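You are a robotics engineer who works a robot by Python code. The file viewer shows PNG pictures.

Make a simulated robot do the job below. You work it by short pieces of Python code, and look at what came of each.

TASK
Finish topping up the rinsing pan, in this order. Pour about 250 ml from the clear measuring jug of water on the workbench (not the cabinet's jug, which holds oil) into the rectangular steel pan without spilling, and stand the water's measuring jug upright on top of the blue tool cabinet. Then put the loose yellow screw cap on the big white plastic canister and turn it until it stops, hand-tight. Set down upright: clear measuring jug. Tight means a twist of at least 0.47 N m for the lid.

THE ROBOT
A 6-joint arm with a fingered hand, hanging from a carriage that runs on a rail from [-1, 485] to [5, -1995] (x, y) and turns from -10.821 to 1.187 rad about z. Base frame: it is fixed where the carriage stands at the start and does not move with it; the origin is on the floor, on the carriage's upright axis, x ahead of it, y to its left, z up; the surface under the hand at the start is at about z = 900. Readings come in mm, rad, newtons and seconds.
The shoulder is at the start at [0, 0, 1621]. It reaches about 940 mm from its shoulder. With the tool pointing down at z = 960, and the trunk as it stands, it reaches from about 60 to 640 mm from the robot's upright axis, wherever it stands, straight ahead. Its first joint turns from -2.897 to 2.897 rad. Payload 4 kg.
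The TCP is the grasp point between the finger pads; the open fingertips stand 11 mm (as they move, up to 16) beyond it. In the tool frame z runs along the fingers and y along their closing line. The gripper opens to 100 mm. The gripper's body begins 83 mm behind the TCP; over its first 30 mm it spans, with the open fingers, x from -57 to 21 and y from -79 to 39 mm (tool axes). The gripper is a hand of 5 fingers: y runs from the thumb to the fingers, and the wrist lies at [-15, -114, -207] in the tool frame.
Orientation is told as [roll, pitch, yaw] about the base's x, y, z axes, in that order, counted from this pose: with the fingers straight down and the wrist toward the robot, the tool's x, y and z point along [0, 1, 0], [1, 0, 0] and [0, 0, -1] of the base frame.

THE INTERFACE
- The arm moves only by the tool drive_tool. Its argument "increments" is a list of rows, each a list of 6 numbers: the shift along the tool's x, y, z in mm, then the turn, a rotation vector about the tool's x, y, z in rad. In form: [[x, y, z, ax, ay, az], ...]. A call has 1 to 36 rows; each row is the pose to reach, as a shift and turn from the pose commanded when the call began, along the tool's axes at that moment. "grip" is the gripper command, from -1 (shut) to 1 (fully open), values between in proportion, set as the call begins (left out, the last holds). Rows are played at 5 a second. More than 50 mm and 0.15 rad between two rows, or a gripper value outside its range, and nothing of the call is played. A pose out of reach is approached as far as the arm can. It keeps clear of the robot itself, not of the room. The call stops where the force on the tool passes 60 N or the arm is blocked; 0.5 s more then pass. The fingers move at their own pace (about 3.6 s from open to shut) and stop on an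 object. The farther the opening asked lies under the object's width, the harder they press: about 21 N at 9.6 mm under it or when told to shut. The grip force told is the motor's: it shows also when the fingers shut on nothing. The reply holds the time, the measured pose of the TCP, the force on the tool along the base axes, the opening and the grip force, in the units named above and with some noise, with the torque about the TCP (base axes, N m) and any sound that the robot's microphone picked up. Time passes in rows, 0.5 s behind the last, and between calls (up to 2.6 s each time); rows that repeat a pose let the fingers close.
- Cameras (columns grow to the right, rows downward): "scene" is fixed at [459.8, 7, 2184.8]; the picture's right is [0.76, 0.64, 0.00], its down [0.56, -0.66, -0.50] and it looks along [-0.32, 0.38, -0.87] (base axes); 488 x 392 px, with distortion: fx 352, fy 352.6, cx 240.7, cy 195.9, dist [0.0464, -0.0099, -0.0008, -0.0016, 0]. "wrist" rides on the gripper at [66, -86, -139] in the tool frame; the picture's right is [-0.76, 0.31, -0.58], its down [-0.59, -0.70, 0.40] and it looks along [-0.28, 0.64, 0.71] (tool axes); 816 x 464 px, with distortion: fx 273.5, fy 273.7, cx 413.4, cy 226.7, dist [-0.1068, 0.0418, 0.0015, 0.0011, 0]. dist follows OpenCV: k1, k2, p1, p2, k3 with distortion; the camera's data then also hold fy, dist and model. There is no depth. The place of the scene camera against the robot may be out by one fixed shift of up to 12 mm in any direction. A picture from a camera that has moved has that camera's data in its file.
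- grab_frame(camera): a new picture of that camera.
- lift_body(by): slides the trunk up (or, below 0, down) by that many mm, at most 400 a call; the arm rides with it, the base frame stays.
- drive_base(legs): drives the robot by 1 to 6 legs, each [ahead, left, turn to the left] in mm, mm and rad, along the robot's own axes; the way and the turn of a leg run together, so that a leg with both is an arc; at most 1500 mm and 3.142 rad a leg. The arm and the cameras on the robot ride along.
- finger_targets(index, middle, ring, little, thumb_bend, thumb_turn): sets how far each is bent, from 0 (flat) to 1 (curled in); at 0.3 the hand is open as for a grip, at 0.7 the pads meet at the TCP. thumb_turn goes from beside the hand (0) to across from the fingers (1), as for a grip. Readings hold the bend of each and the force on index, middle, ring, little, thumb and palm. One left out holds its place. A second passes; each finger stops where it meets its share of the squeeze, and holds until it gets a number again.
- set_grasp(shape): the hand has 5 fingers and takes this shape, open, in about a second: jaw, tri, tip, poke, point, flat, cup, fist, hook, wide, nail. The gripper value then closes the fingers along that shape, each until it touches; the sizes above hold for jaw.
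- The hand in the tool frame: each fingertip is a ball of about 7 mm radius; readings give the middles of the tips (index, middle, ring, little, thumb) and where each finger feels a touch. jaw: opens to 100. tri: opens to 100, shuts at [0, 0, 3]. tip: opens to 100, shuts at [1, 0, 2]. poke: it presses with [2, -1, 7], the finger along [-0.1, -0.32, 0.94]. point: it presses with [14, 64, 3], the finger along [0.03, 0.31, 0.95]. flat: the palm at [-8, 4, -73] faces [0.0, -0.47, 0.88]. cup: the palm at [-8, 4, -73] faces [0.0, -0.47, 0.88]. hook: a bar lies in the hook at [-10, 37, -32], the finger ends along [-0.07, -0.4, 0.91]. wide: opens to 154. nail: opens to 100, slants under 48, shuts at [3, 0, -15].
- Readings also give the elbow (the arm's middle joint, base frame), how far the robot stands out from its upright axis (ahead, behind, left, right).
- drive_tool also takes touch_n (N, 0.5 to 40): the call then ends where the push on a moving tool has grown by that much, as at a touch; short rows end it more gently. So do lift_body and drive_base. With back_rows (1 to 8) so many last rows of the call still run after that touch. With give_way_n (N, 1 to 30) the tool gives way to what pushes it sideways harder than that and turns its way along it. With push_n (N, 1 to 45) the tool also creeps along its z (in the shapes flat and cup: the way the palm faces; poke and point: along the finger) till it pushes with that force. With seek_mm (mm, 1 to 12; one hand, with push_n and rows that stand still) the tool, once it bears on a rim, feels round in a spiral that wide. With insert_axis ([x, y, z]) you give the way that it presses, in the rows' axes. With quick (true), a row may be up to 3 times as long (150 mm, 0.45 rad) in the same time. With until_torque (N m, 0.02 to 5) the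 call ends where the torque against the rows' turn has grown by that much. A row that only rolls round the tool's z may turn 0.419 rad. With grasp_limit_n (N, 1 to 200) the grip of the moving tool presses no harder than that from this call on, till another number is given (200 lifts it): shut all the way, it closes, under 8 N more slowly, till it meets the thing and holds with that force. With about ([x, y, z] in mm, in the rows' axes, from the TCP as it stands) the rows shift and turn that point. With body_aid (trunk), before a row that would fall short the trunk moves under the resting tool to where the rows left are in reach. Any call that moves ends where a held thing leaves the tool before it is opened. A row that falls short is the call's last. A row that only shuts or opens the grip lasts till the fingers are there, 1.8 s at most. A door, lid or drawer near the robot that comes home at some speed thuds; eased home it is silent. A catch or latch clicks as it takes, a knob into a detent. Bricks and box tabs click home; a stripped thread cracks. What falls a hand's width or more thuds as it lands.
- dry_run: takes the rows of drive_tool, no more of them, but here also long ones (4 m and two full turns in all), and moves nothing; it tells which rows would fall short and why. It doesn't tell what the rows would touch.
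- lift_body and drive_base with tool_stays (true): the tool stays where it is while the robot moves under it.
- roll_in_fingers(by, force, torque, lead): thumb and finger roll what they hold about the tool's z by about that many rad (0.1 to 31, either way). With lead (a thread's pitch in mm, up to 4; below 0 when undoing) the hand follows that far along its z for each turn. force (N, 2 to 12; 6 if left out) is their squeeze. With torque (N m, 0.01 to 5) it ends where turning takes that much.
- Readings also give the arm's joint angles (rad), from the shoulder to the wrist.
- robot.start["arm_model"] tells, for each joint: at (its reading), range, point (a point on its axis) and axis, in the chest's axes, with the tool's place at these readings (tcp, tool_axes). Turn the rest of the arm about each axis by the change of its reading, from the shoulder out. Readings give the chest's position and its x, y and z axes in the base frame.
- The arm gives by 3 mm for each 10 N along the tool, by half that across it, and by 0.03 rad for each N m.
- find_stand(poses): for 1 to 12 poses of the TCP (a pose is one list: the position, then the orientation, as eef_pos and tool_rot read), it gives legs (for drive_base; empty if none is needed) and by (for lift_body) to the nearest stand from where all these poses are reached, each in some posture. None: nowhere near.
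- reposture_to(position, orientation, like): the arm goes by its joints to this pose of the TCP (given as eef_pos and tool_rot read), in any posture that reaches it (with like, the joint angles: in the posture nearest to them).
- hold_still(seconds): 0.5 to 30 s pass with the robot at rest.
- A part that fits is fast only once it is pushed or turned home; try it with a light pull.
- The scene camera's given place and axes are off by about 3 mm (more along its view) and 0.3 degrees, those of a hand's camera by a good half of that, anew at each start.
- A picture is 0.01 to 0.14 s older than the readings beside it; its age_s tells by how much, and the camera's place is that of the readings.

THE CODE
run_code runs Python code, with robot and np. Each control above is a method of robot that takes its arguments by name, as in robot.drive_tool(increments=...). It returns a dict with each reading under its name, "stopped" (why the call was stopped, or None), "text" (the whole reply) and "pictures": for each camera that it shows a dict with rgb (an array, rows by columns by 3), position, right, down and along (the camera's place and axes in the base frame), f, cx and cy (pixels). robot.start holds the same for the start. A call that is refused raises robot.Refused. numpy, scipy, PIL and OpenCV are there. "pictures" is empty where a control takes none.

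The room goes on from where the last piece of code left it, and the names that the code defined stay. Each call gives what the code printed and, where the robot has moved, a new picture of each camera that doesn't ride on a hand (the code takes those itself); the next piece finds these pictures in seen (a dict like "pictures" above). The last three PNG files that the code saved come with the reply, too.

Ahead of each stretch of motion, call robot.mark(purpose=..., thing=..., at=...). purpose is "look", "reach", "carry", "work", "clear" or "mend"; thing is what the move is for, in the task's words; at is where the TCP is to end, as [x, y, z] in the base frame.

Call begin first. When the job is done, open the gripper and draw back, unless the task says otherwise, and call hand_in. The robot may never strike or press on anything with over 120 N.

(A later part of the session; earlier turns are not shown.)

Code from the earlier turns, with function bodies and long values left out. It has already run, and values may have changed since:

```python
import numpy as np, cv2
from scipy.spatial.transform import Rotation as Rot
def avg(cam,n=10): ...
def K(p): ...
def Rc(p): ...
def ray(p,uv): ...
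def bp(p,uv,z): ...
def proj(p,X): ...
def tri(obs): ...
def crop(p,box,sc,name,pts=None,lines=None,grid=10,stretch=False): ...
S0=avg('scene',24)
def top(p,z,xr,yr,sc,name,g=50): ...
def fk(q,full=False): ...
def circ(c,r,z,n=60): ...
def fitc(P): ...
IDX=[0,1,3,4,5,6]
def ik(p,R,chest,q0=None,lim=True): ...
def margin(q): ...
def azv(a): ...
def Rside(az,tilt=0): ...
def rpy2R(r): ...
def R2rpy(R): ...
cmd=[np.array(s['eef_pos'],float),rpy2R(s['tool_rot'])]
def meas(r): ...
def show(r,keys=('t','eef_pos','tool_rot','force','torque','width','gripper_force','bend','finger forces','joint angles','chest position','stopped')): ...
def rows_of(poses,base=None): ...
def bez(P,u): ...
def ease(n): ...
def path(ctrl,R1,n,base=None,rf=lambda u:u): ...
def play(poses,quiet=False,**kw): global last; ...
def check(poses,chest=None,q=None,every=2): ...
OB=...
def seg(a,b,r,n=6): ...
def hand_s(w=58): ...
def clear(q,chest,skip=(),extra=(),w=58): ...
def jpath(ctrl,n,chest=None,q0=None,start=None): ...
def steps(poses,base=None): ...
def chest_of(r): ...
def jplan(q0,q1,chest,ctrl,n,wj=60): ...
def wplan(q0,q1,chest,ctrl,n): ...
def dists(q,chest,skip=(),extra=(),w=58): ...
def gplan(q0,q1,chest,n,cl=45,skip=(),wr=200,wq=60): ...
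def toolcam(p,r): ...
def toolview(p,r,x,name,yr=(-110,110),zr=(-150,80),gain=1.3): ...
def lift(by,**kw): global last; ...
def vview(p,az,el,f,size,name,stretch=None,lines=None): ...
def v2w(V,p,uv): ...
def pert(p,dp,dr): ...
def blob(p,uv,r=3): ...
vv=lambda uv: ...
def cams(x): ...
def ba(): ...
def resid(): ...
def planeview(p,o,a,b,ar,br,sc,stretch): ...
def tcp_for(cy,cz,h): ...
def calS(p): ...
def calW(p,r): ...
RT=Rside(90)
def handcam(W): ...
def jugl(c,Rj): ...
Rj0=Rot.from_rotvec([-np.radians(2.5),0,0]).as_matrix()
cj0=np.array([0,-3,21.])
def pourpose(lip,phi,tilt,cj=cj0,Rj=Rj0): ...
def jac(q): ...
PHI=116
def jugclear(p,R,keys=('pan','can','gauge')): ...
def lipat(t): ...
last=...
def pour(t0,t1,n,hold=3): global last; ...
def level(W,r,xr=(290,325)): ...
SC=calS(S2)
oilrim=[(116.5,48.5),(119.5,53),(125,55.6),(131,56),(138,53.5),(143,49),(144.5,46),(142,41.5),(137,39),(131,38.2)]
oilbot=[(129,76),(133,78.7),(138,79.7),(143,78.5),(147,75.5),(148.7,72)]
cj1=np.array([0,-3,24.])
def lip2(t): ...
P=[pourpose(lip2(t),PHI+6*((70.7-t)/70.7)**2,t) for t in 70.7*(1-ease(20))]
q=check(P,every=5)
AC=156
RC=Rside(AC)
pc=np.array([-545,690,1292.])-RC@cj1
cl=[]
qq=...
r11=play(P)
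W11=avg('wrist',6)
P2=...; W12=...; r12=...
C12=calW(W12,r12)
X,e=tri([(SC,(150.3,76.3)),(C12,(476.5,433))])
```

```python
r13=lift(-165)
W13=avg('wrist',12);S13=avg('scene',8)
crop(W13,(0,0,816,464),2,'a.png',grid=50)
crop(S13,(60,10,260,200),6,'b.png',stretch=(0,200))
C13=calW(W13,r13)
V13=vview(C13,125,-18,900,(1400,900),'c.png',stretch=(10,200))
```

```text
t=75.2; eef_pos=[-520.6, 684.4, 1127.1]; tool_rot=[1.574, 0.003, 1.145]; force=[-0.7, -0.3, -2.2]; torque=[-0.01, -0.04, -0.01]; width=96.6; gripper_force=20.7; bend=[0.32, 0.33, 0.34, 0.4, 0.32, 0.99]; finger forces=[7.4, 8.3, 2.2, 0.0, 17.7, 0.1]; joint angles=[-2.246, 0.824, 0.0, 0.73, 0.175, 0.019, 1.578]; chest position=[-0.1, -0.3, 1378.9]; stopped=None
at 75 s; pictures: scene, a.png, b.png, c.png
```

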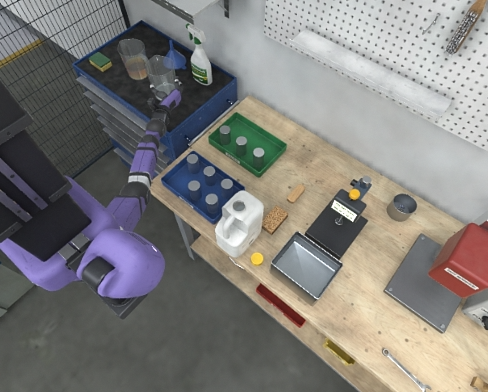

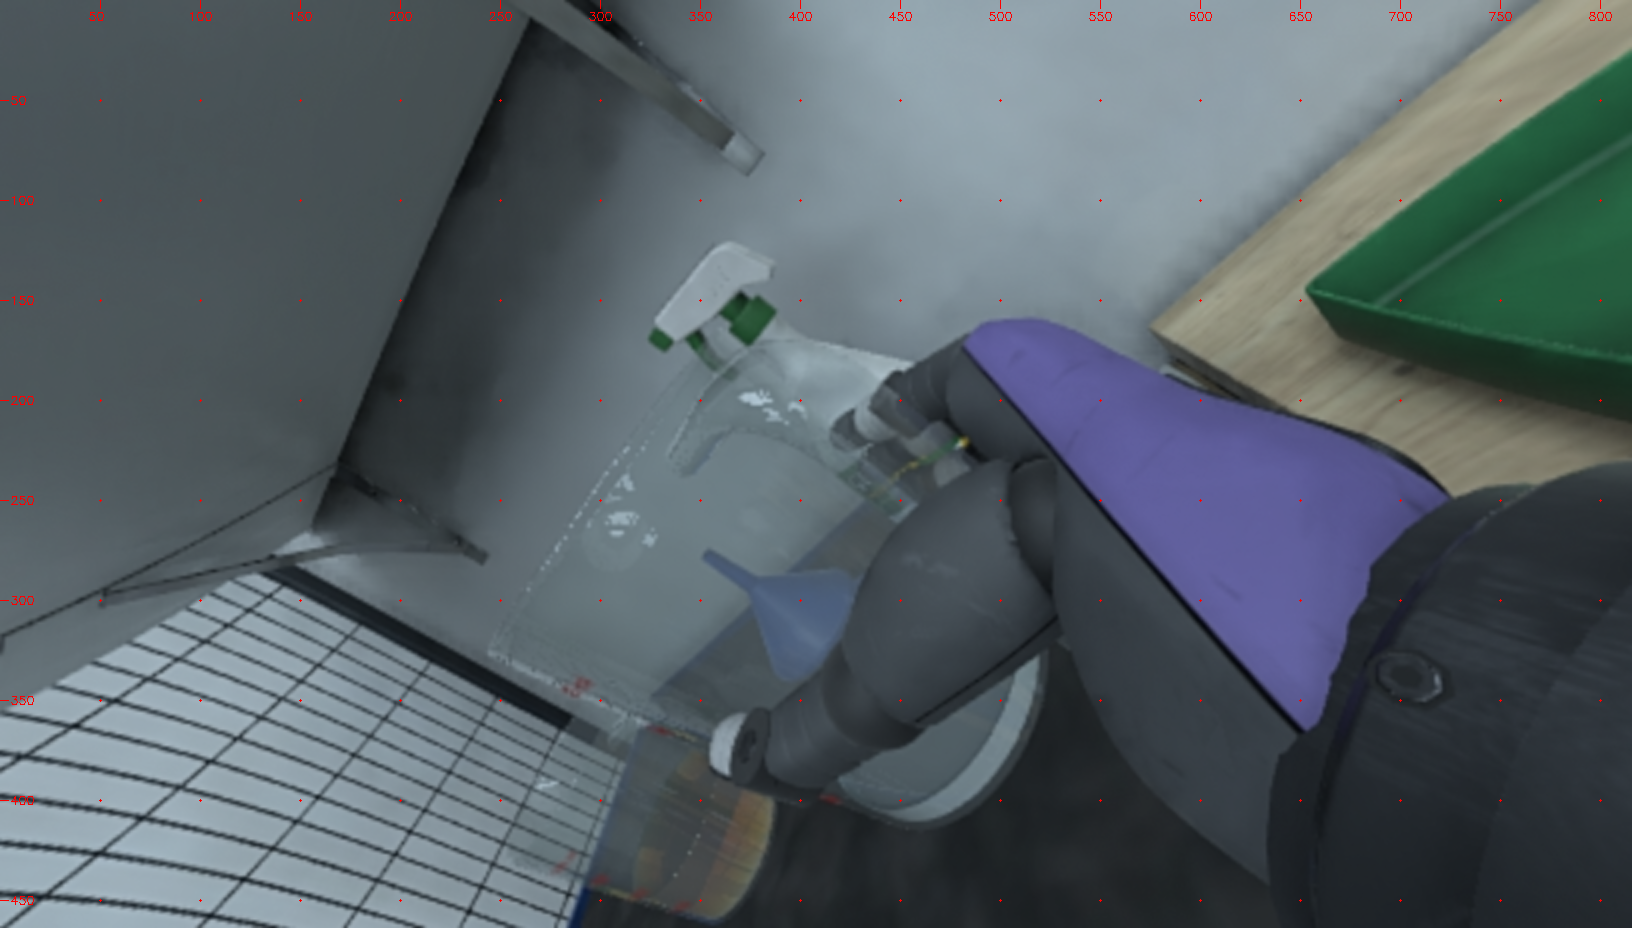

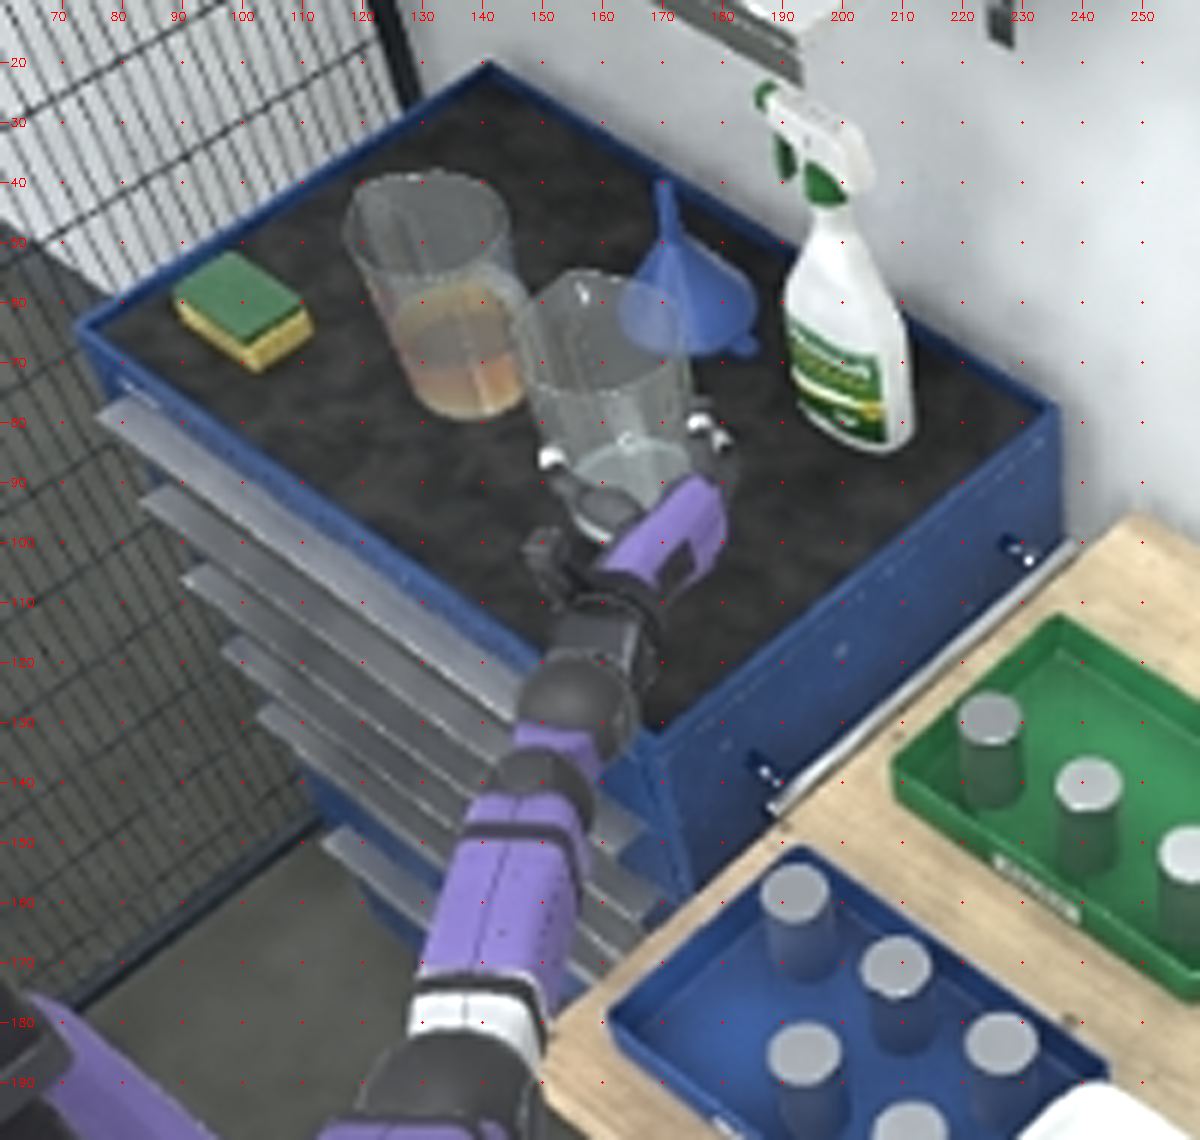

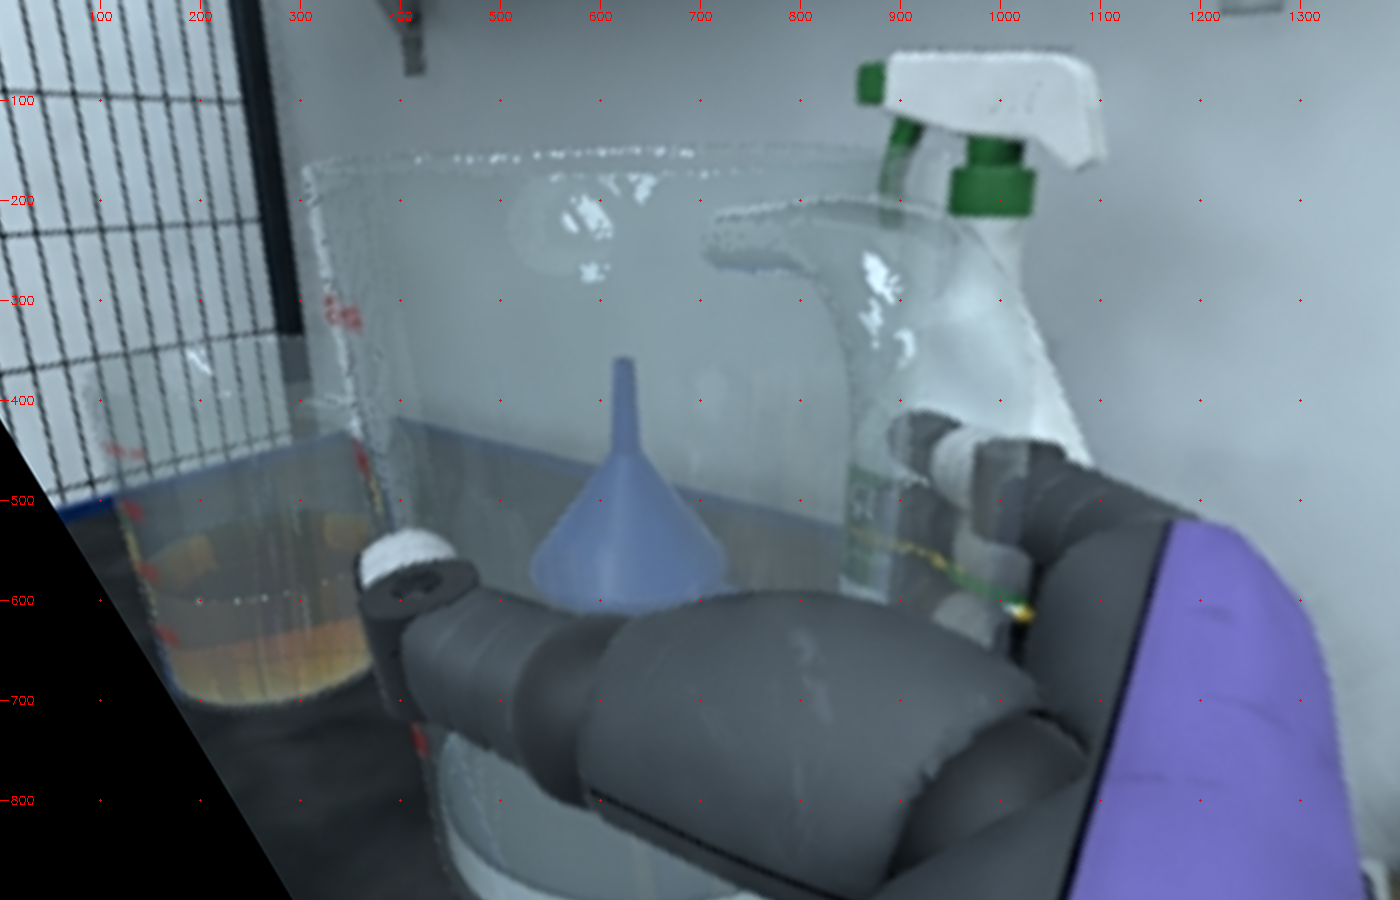

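```python
print('corner',tri([(SC,(141,19.5)),(V13,(390,418))]),'funnel tip',tri([(SC,(170,39.7)),(V13,(623,357))]),'nozzle',tri([(SC,(187,25.5)),(V13,(870,83)),(C12,(419,236.5))]))
for z in (950,965,980,995): print(z,[np.linalg.norm(bp(V13,uv,z+1)[:2]-fitc(bp(SC,oilbot,z+1))[0]).round(1) for uv in[(180,700),(240,712),(300,703),(360,682)]])
r14=lift(-100,touch_n=2.5);print(r14['text'])
cmd[:]=meas(r14)
W14=avg('wrist',8);S14=avg('scene',8)
crop(S14,(100,40,240,180),8,'b.png',stretch=(0,200))
V14=vview(calW(W14,r14),115,-25,700,(1400,1000),'c.png',stretch=(10,200))
```

```text
corner (array([-1128.583,  1047.816,   959.956]), [3.3401430375609285, 3.3401430375610035]) funnel tip (array([-747.88 ,  929.292, 1085.359]), [0.6455872626861394, 0.6455872626859478]) nozzle (array([-605.875,  925.614, 1219.333]), [3.1237834921892422, 2.13991708853599, 4.9740152937964375])
950 [np.float64(57.5), np.float64(56.4), np.float64(54.6), np.float64(55.2)]
965 [np.float64(58.8), np.float64(61.9), np.float64(61.6), np.float64(61.4)]
980 [np.float64(61.6), np.float64(67.9), np.float64(68.5), np.float64(67.8)]
995 [np.float64(65.7), np.float64(74.2), np.float64(75.5), np.float64(74.4)]
t=80.8; eef_pos=[-520.1, 685.5, 1041.1]; tool_rot=[1.578, 0.0, 1.146]; force=[0.1, -1.1, 0.0]; torque=[0.03, 0.05, 0.0]; width=96.5; gripper_force=21.1; bend=[0.32, 0.33, 0.34, 0.4, 0.32, 0.98]; finger forces=[8.9, 8.7, 2.5, 0.0, 19.2, 0.0]; joint angles=[-2.246, 0.824, 0.0, 0.731, 0.175, 0.019, 1.578]; chest position=[0.7, -0.6, 1292.8]; stopped=the force on the tool changed by as much as was asked; the commanded pose is now the measured one
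t: 80.8
eef_pos: [-520.1, 685.5, 1041.1]
tool_rot: [1.578, 0.0, 1.146]
force: [0.1, -1.1, 0.0]
torque: [0.03, 0.05, 0.0]
width: 96.5
gripper_force: 21.1
shape: wide
bend: [0.32, 0.33, 0.34, 0.4, 0.32, 0.98]
finger forces: [8.9, 8.7, 2.5, 0.0, 19.2, 0.0]
fingertips: [[5.6, 53.7, 1.8], [-11.8, 54.2, 3.7], [-28.2, 51.4, 0.9], [-43.1, 44.8, -16.2], [0.4, -56.1, 3.1]]
touch: [[6.6, 48.7, -0.5], [-10.1, 49.3, 6.5], [-27.8, 47.4, 2.3], -, [0.2, -50.4, 5.7]]
joint angles: [-2.246, 0.824, 0.0, 0.731, 0.175, 0.019, 1.578]
elbow: [-184.6, 231.2, 1069.9]
trunk travel left (down, up): [-245.0, 355.0]
robot x, y, heading: [1.5, 1.4, 0.0]
stands out: [264.0, 558.0, 744.0, 100.0]
chest position: [0.7, -0.6, 1292.8]
chest axes: [[1.0, 0.0, 0.0001], [0.0, 1.0, -0.0001], [-0.0001, 0.0001, 1.0]]
stopped: the force on the tool changed by as much as was asked; the commanded pose is now the measured one
at 81 s; pictures: scene, b.png, c.png
```

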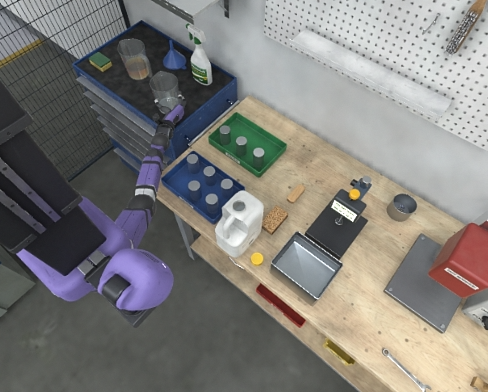

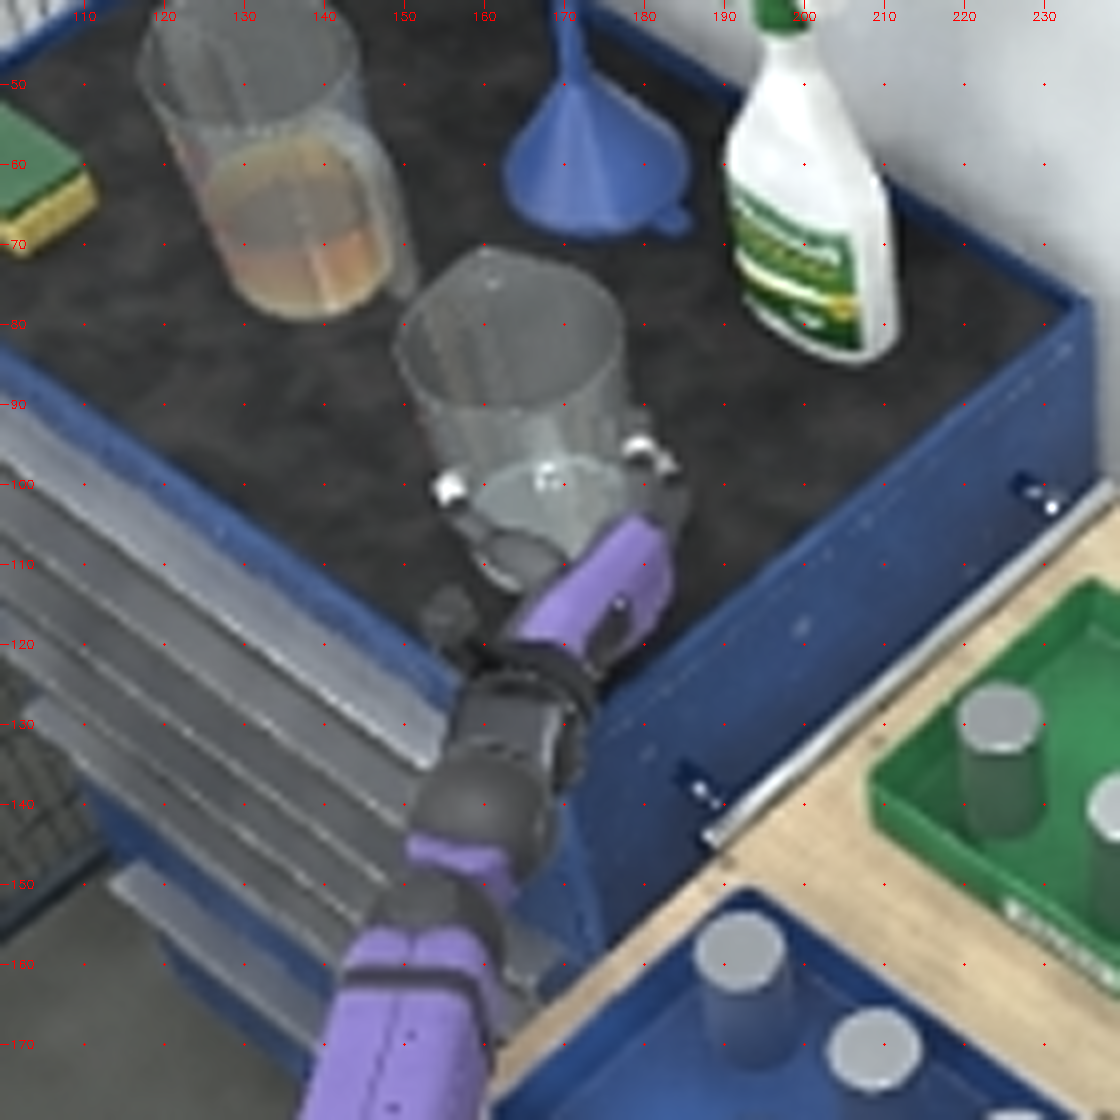

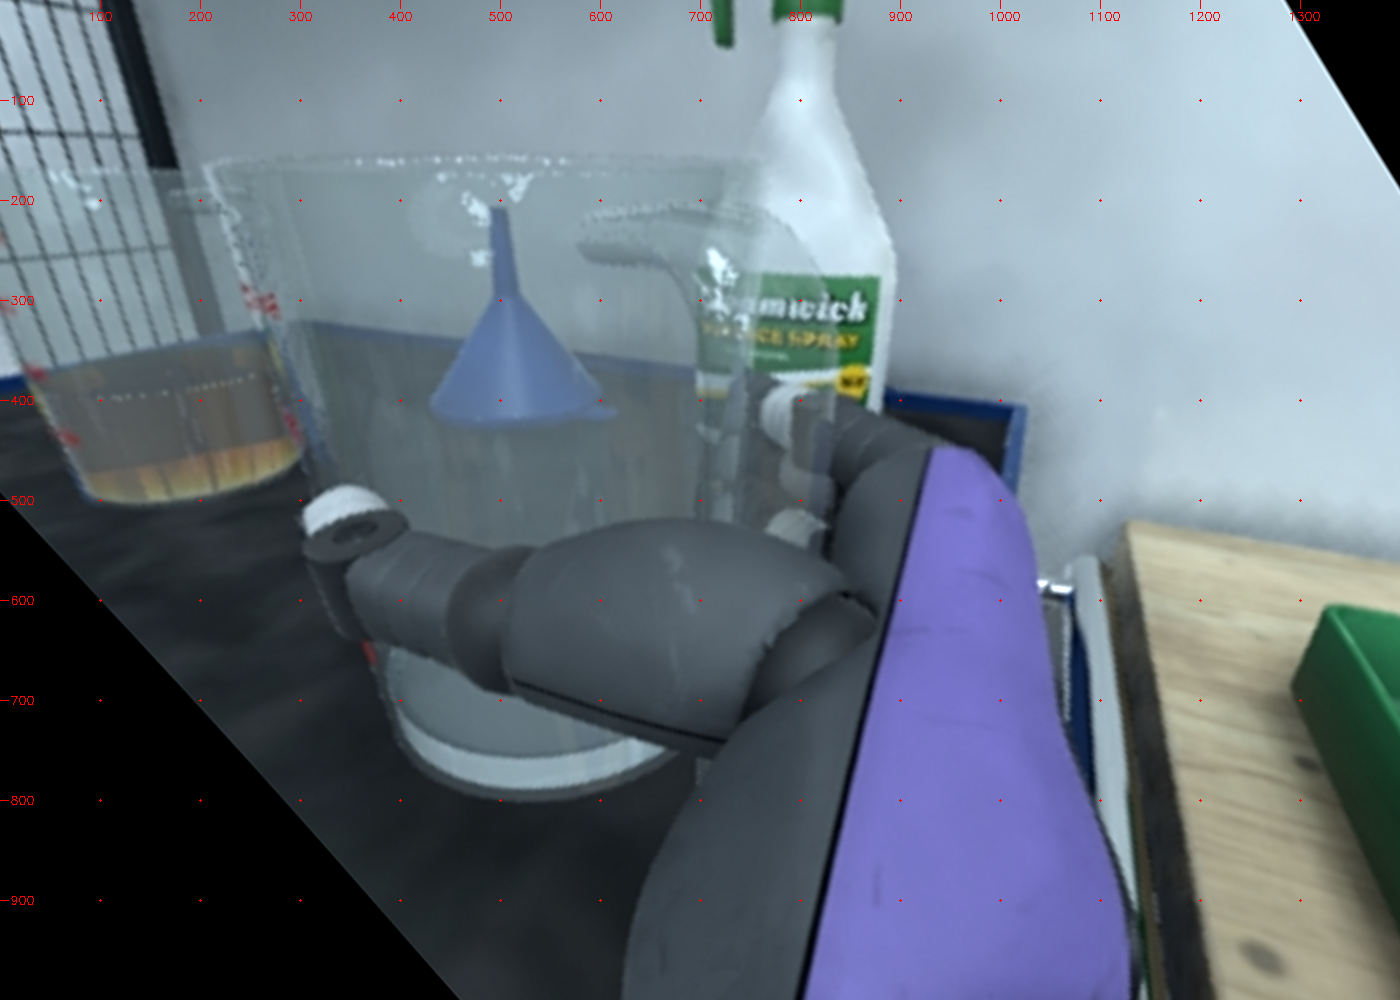

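```python
pb=cmd[0]-cmd[1][:,2]*22+[0,0,6]
robot.mark(purpose='clear',thing='clear measuring jug of water',at=[float(a) for a in pb+[0,0,250]])
P=[tuple(cmd)]*5+path([pb],cmd[1],4)
r15=play(P,grip=0.75)
W15=avg('wrist',8);S15=avg('scene',8)
V15=vview(calW(W15,r15),115,-25,700,(1400,1000),'c.png',stretch=(10,200))
def Rdown(yaw,tilt=0):
    R=rpy2R([0,0,np.radians(yaw)]);return R@Rot.from_rotvec([0,-np.radians(tilt),0]).as_matrix()
print(Rdown(100,6)@[-58,0,-85],Rdown(100,0)@[-58,0,-85])
NK=np.array([100,428,1145.])
for cy in (0,-100,-180):
  for cz in (1550,1600,1640):
    ch=np.array([0,cy,cz]);qc,e=ik(NK,Rdown(80),ch,np.array([-1.3,.4,0,1.5,0,-1.2,0]));lim=[]
    for sg in(1,-1):
        q=qc;y=80
        while abs(y-80)<150:
            q2,e=ik(NK,Rdown(y+sg*5),ch,q)
            if e>.5 or margin(q2)<.06 or np.linalg.svd(jac(q2))[1][-1]<12: break
            q=q2;y+=sg*5
        lim.append((y,q[IDX].round(2).tolist()))
    qp,ep=ik(np.array([217,394,914.]),Rdown(100,6),ch,np.array([-1,.3,0,1,-.5,-.3,.5]))
    print(cy,cz,qc[IDX].round(2),round(np.linalg.svd(jac(qc))[1][-1]),lim,'pick',qp[IDX].round(2),round(ep,1))
```

```text
t=85.7; eef_pos=[-501.0, 675.9, 1048.2]; tool_rot=[1.578, 0.002, 1.146]; force=[0.0, -0.2, 0.4]; torque=[-0.03, 0.0, -0.03]; width=134.6; gripper_force=0.1; bend=[0.19, 0.2, 0.18, 0.07, 0.0, 1.0]; finger forces=[0.1, 0.0, 0.0, 0.1, 0.1, 0.1]; joint angles=[-2.227, 0.731, 0.0, 0.923, 0.155, -0.08, 1.562]; chest position=[0.5, -0.4, 1292.7]; stopped=None
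[48.056  8.474 90.597] [57.119 10.072 85.   ]
0 1550 [-1.37  0.04  2.21  0.42 -1.6  -0.44] 25 [(110, [-1.33, 0.22, 2.07, 1.16, -1.94, -1.62]), (45, [-1.27, 0.15, 2.15, -1.11, -1.89, 1.49])] pick [-0.73  0.06  1.44 -0.81 -0.87 -0.26] 0.0
0 1600 [-1.04  0.12  2.05 -1.47 -1.36  1.17] 12 [(80, [-1.04, 0.12, 2.05, -1.47, -1.36, 1.17]), (80, [-1.04, 0.12, 2.05, -1.47, -1.36, 1.17])] pick [-0.75  0.08  1.25 -0.67 -0.74 -0.42] 0.0
0 1640 [-1.15 -0.05  2.01 -0.54 -1.29  0.33] 21 [(95, [-0.97, 0.09, 1.91, -1.35, -1.17, 0.75]), (55, [-1.66, 0.08, 1.94, 1.39, -1.16, -0.78])] pick [-0.76  0.13  1.05 -0.59 -0.62 -0.53] 0.0
-100 1550 [-1.44  0.28  1.89  0.55 -1.52 -0.51] 8 [(80, [-1.44, 0.28, 1.89, 0.55, -1.52, -0.51]), (80, [-1.44, 0.28, 1.89, 0.55, -1.52, -0.51])] pick [-0.93  0.27  1.16 -0.58 -0.8  -0.3 ] 0.0
-100 1600 [-1.28  0.21  1.81 -0.34 -1.37  0.24] 16 [(100, [-1.09, 0.39, 1.63, -1.34, -1.18, 0.77]), (60, [-1.62, 0.34, 1.7, 1.3, -1.23, -0.81])] pick [-0.94  0.32  0.92 -0.48 -0.64 -0.42] 0.0
-100 1640 [-1.32  0.18  1.73 -0.15 -1.25  0.08] 34 [(120, [-1.03, 0.46, 1.36, -1.4, -1.01, 0.41]), (45, [-1.68, 0.36, 1.53, 1.33, -1.07, -0.52])] pick [-0.95  0.42  0.62 -0.42 -0.45 -0.52] 0.0
-180 1550 [-1.36  0.45  1.61 -0.14 -1.41  0.11] 12 [(110, [-1.13, 0.68, 1.28, -1.37, -1.12, 0.67]), (55, [-1.63, 0.62, 1.4, 1.37, -1.18, -0.79])] pick [-1.04  0.52  0.78 -0.43 -0.67 -0.36] 0.0
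-180 1600 [-1.37  0.41  1.52 -0.05 -1.28  0.03] 34 [(150, [-1.09, 1.02, 0.37, -1.29, -0.9, -0.29]), (35, [-1.69, 0.66, 1.13, 1.38, -1.0, -0.36])] pick [-1.06  0.72  0.21 -0.34 -0.33 -0.51] 3.6
-180 1640 [-1.38  0.39  1.42 -0.03 -1.17  0.01] 54 [(145, [-1.1, 0.93, 0.42, -1.17, -0.87, -0.34]), (5, [-1.72, 0.96, 0.34, 1.29, -0.9, 0.43])] pick [-1.07  0.68  0.21 -0.3  -0.27 -0.53] 29.5
at 86 s; pictures: scene, c.png
```

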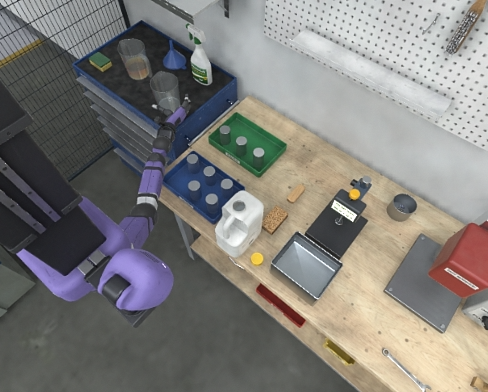

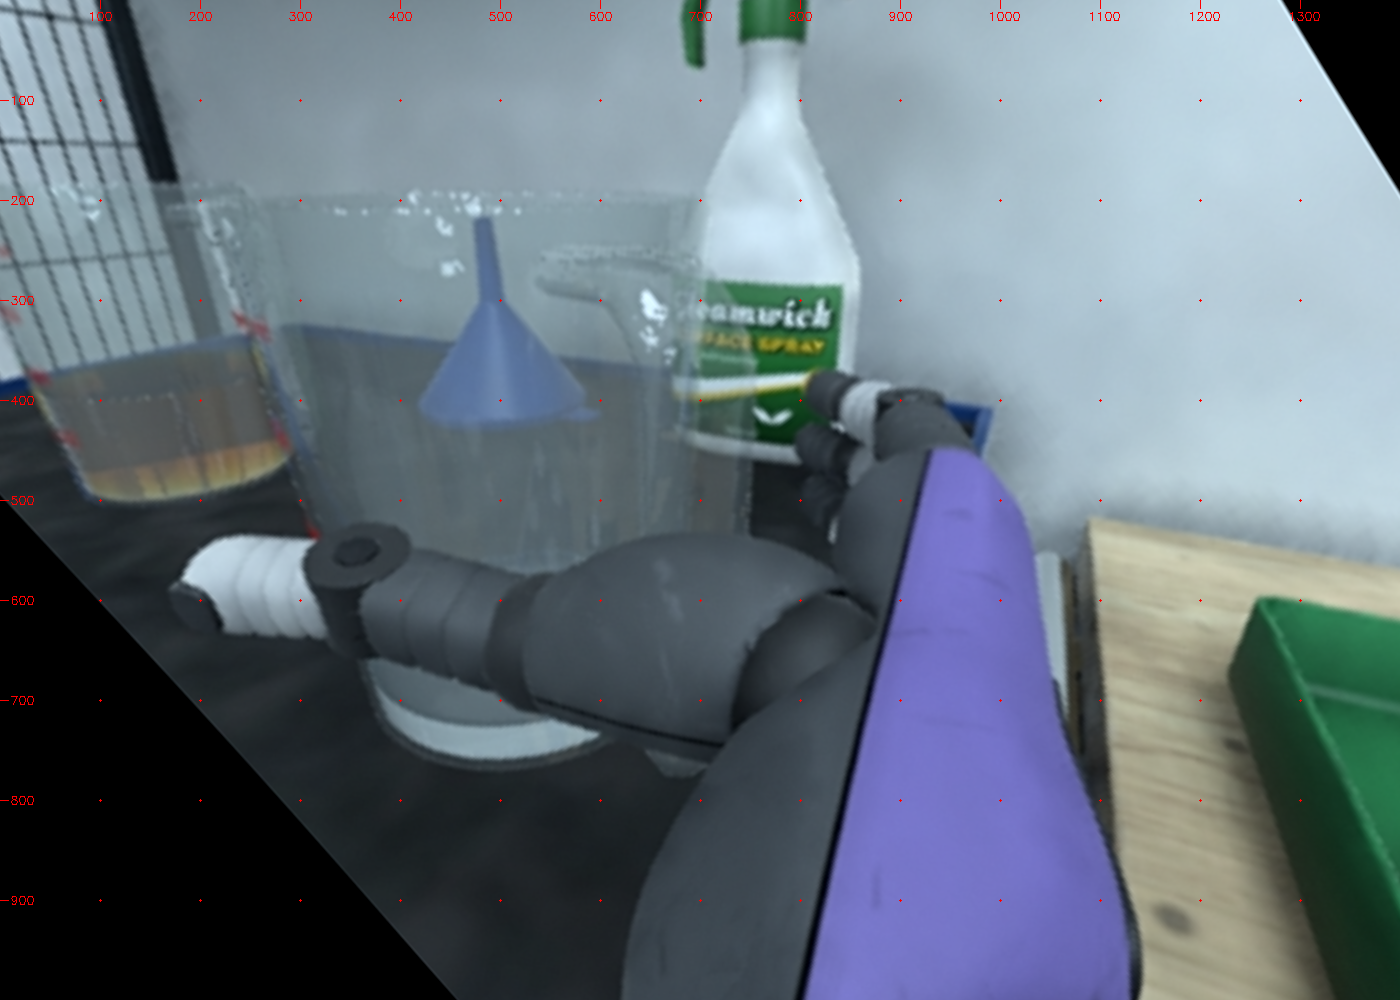

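```python
r16=lift(265)
robot.mark(purpose='reach',thing='loose yellow screw cap',at=[217,394,914])
r17=robot.drive_base(legs=[[0,-172,0]]);last=r17;show(r17);print(r17['robot x, y, heading'],r17['chest axes'])
cmd[:]=meas(r17)
ch=chest_of(last);print(ch)
OB['jug']=([-620,620,950],[-450,760,1108]);OB['cab']=([-1130,575,0],[-425,1045,975]);OB['shelf']=([-1200,790,1420],[-400,1050,1600])
qe,e=ik(np.array([217,390,1200.]),Rdown(100,6),ch,np.array([-1.1,.4,0,1.5,-.6,-1.1,.3]));print(qe,e)
P1,qs=gplan(np.array(last['joint angles']),qe,ch,28)
cl=[clear(qq,ch,w=76)[0] for qq in qs]
for (p,R),qq in list(zip(P1,qs))[::3]: print(p.round(0),R2rpy(R).round(2),qq[IDX].round(2))
print(min(cl),steps(P1))
P2=path([(217,394,914)],Rdown(100,6),8,base=P1[-1]);check(P2,ch,qe,1)
d=robot.dry_run(increments=rows_of(P1+P2))['text'];print(d)
```

```text
t=89.2; eef_pos=[-500.9, 675.5, 1311.6]; tool_rot=[1.576, 0.001, 1.146]; force=[-0.2, -0.4, 0.5]; torque=[-0.01, -0.02, 0.0]; width=134.6; gripper_force=0.1; bend=[0.19, 0.2, 0.18, 0.07, 0.0, 1.0]; finger forces=[0.0, 0.1, 0.1, 0.0, 0.0, 0.0]; joint angles=[-2.227, 0.731, 0.0, 0.922, 0.155, -0.077, 1.562]; chest position=[0.1, -0.1, 1558.4]; stopped=None
t=90.9; eef_pos=[-498.7, 506.7, 1312.7]; tool_rot=[1.576, 0.001, 1.146]; force=[-0.6, 0.0, 0.6]; torque=[-0.03, -0.02, -0.03]; width=134.6; gripper_force=0.0; bend=[0.19, 0.2, 0.18, 0.07, 0.0, 1.0]; finger forces=[0.0, 0.0, 0.1, 0.0, 0.0, 0.1]; joint angles=[-2.227, 0.731, 0.0, 0.923, 0.157, -0.079, 1.562]; chest position=[1.5, -170.4, 1556.2]; stopped=None
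[0.3, -171.7, -0.001] [[1.0, -0.0019, 0.0], [0.0019, 1.0, 0.0], [0.0, 0.0, 1.0]]
[   1.635 -169.226 1558.309]
[-0.953  0.669  0.     1.444 -1.466 -1.193  0.753] 21.2644801005302
[-496.  507. 1312.] [1.57 0.   1.15] [-2.22  0.73  0.93  0.15 -0.09  1.56]
[-460.  511. 1302.] [ 1.5  -0.01  1.18] [-2.14  0.66  1.06  0.04 -0.19  1.51]
[-389.  509. 1290.] [ 1.35 -0.06  1.25] [-1.98  0.56  1.27 -0.19 -0.39  1.44]
[-294.  498. 1282.] [ 1.12 -0.15  1.34] [-1.77  0.5   1.48 -0.49 -0.63  1.36]
[-178.  489. 1269.] [ 0.81 -0.22  1.42] [-1.54  0.51  1.59 -0.82 -0.84  1.3 ]
[ -49.  482. 1254.] [ 0.48 -0.24  1.5 ] [-1.33  0.57  1.61 -1.1  -0.99  1.22]
[  70.  464. 1238.] [ 0.2  -0.2   1.58] [-1.16  0.64  1.56 -1.3  -1.09  1.1 ]
[ 157.  437. 1217.] [ 0.01 -0.12  1.65] [-1.05  0.67  1.5  -1.41 -1.15  0.94]
[ 205.  413. 1196.] [-0.09 -0.05  1.71] [-0.98  0.67  1.46 -1.46 -1.18  0.81]
[ 220.  403. 1187.] [-0.12 -0.03  1.73] [-0.95  0.67  1.44 -1.47 -1.19  0.75]
(33, 'can') (np.float64(43.55364283922915), np.float64(0.10859134545149936))
0 [ 220.  403. 1177.] [-0.95  0.64  1.44 -1.4  -1.19  0.69] err 0.0 elbow [ 148.   37. 1284.] wrist [ 228.  283. 1381.]
1 [ 219.  402. 1147.] [-0.96  0.58  1.43 -1.23 -1.17  0.5 ] err 0.0 elbow [ 136.   23. 1268.] wrist [ 229.  283. 1352.]
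2 [ 219.  400. 1103.] [-0.98  0.5   1.39 -0.98 -1.13  0.24] err 0.0 elbow [ 120.    6. 1251.] wrist [ 229.  282. 1308.]
3 [ 218.  399. 1051.] [-1.    0.45  1.3  -0.75 -1.04  0.01] err 0.0 elbow [ 107.   -6. 1240.] wrist [ 229.  282. 1256.]
4 [218. 397. 998.] [-1.02  0.43  1.16 -0.6  -0.93 -0.16] err 0.0 elbow [ 101.  -10. 1236.] wrist [ 230.  281. 1205.]
5 [217. 395. 954.] [-1.03  0.44  1.   -0.5  -0.8  -0.28] err 0.0 elbow [ 101.   -5. 1239.] wrist [ 230.  281. 1161.]
6 [217. 394. 924.] [-1.03  0.47  0.86 -0.45 -0.71 -0.34] err 0.0 elbow [ 105.    4. 1244.] wrist [ 230.  280. 1132.]
7 [217. 394. 914.] [-1.04  0.48  0.8  -0.43 -0.67 -0.37] err 0.0 elbow [ 107.    8. 1247.] wrist [ 230.  280. 1121.]
every row is in reach
fingertips at the last pose, as now bent (base frame): [[197.0, 463.0, 923.0], [213.0, 467.0, 922.0], [230.0, 471.0, 927.0], [245.0, 468.0, 951.0], [229.0, 318.0, 920.0]]
at 91 s; pictures: scene
```

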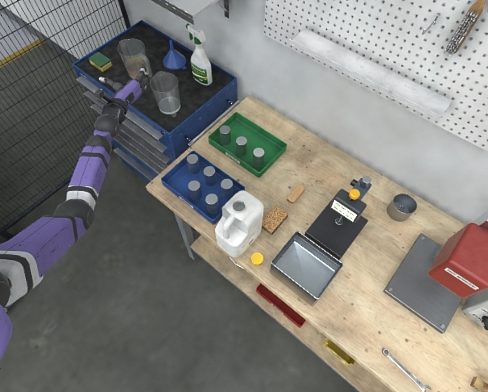

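```python
qe,e=ik(np.array([221,385,1170.]),Rdown(88,3),ch,np.array([-1.1,.4,0,1.5,-.6,-1.1,.3]));print(qe,e)
P1,qs=gplan(np.array(last['joint angles']),qe,ch,28)
cl=[clear(qq,ch)[0] for qq in qs]
print([p.round(0).tolist() for p,R in P1[::3]],min(cl),steps(P1))
d=robot.dry_run(increments=rows_of(P1))['text'];print(d)
if d.startswith('every') and min(cl)[0]>20 and steps(P1)[0]<50 and steps(P1)[1]<.15:
    r=robot.set_grasp(shape='tri');print(r['fingertips'],r['bend'])
    r18=play(P1,grip=0.44);print(r18['fingertips'])
    W18=avg('wrist',12);S18=avg('scene',8)
    crop(W18,(0,0,816,464),2,'a.png',grid=50)
```

```text
[-0.95   0.61   0.     1.502 -1.442 -1.266  0.923] 3.0495861003861393e-13
[[-496.0, 507.0, 1312.0], [-458.0, 510.0, 1300.0], [-384.0, 506.0, 1288.0], [-287.0, 493.0, 1282.0], [-167.0, 485.0, 1272.0], [-33.0, 477.0, 1258.0], [88.0, 456.0, 1239.0], [170.0, 425.0, 1211.0], [210.0, 396.0, 1183.0], [221.0, 385.0, 1170.0]] (30, 'can') (np.float64(45.585593636700125), np.float64(0.10822170784311104))
every row is in reach
fingertips at the last pose, as now bent (base frame): [[216.0, 457.0, 1179.0], [234.0, 457.0, 1177.0], [250.0, 457.0, 1181.0], [266.0, 451.0, 1205.0], [217.0, 308.0, 1176.0]]
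[[8.5, 56.6, -1.6], [-9.6, 58.3, 2.9], [-23.8, -14.9, -35.5], [-35.5, -13.3, -40.7], [0.1, -58.2, 2.8]] [0.3, 0.3, 0.91, 0.91, 0.18, 0.99]
t=97.7; eef_pos=[219.6, 382.9, 1169.0]; tool_rot=[-0.051, 0.002, 1.54]; force=[0.1, -0.6, -0.1]; torque=[0.06, -0.06, -0.01]; width=71.9; gripper_force=0.1; bend=[0.41, 0.41, 0.94, 0.96, 0.41, 0.99]; finger forces=[0.0, 0.0, 0.1, 0.0, 0.1, 0.0]; joint angles=[-0.951, 0.613, 0.0, 1.497, -1.447, -1.262, 0.927]; chest position=[-0.5, -171.3, 1555.0]; stopped=None
[[7.7, 42.7, 2.9], [-8.8, 42.9, 4.1], [-23.1, -16.3, -41.3], [-33.4, -15.9, -47.6], [0.1, -43.7, 2.2]]
at 98 s; pictures: scene, a.png
```

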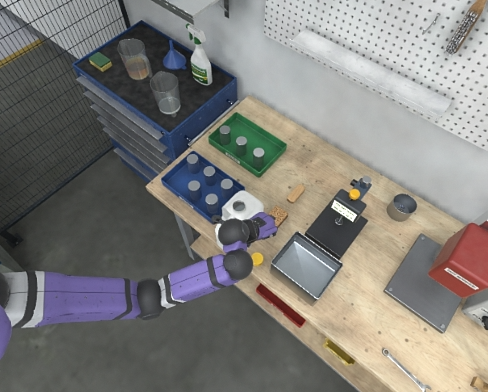

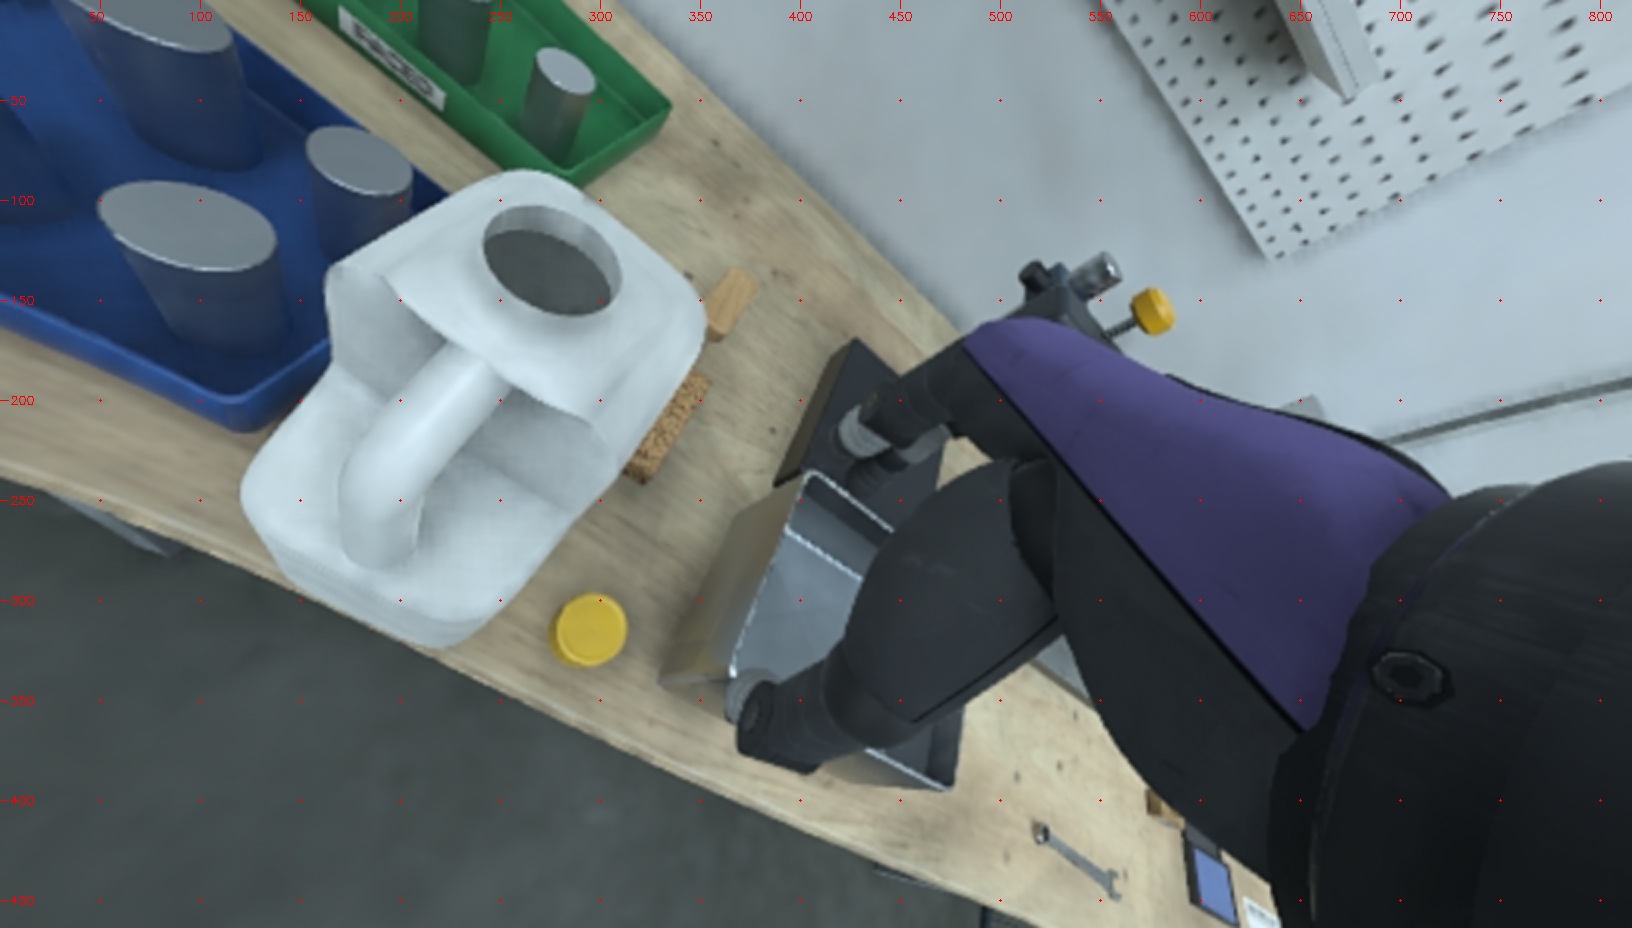

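```python
C18=calW(W18,r18)
crop(W18,(225,90,330,185),10,'a.png',stretch=(60,235))
crop(W18,(265,285,380,350),10,'b.png')
crop(S0,(226,194,252,220),36,'c.png',grid=2)
```

```text
at 98 s; pictures: a.png, b.png, c.png
```

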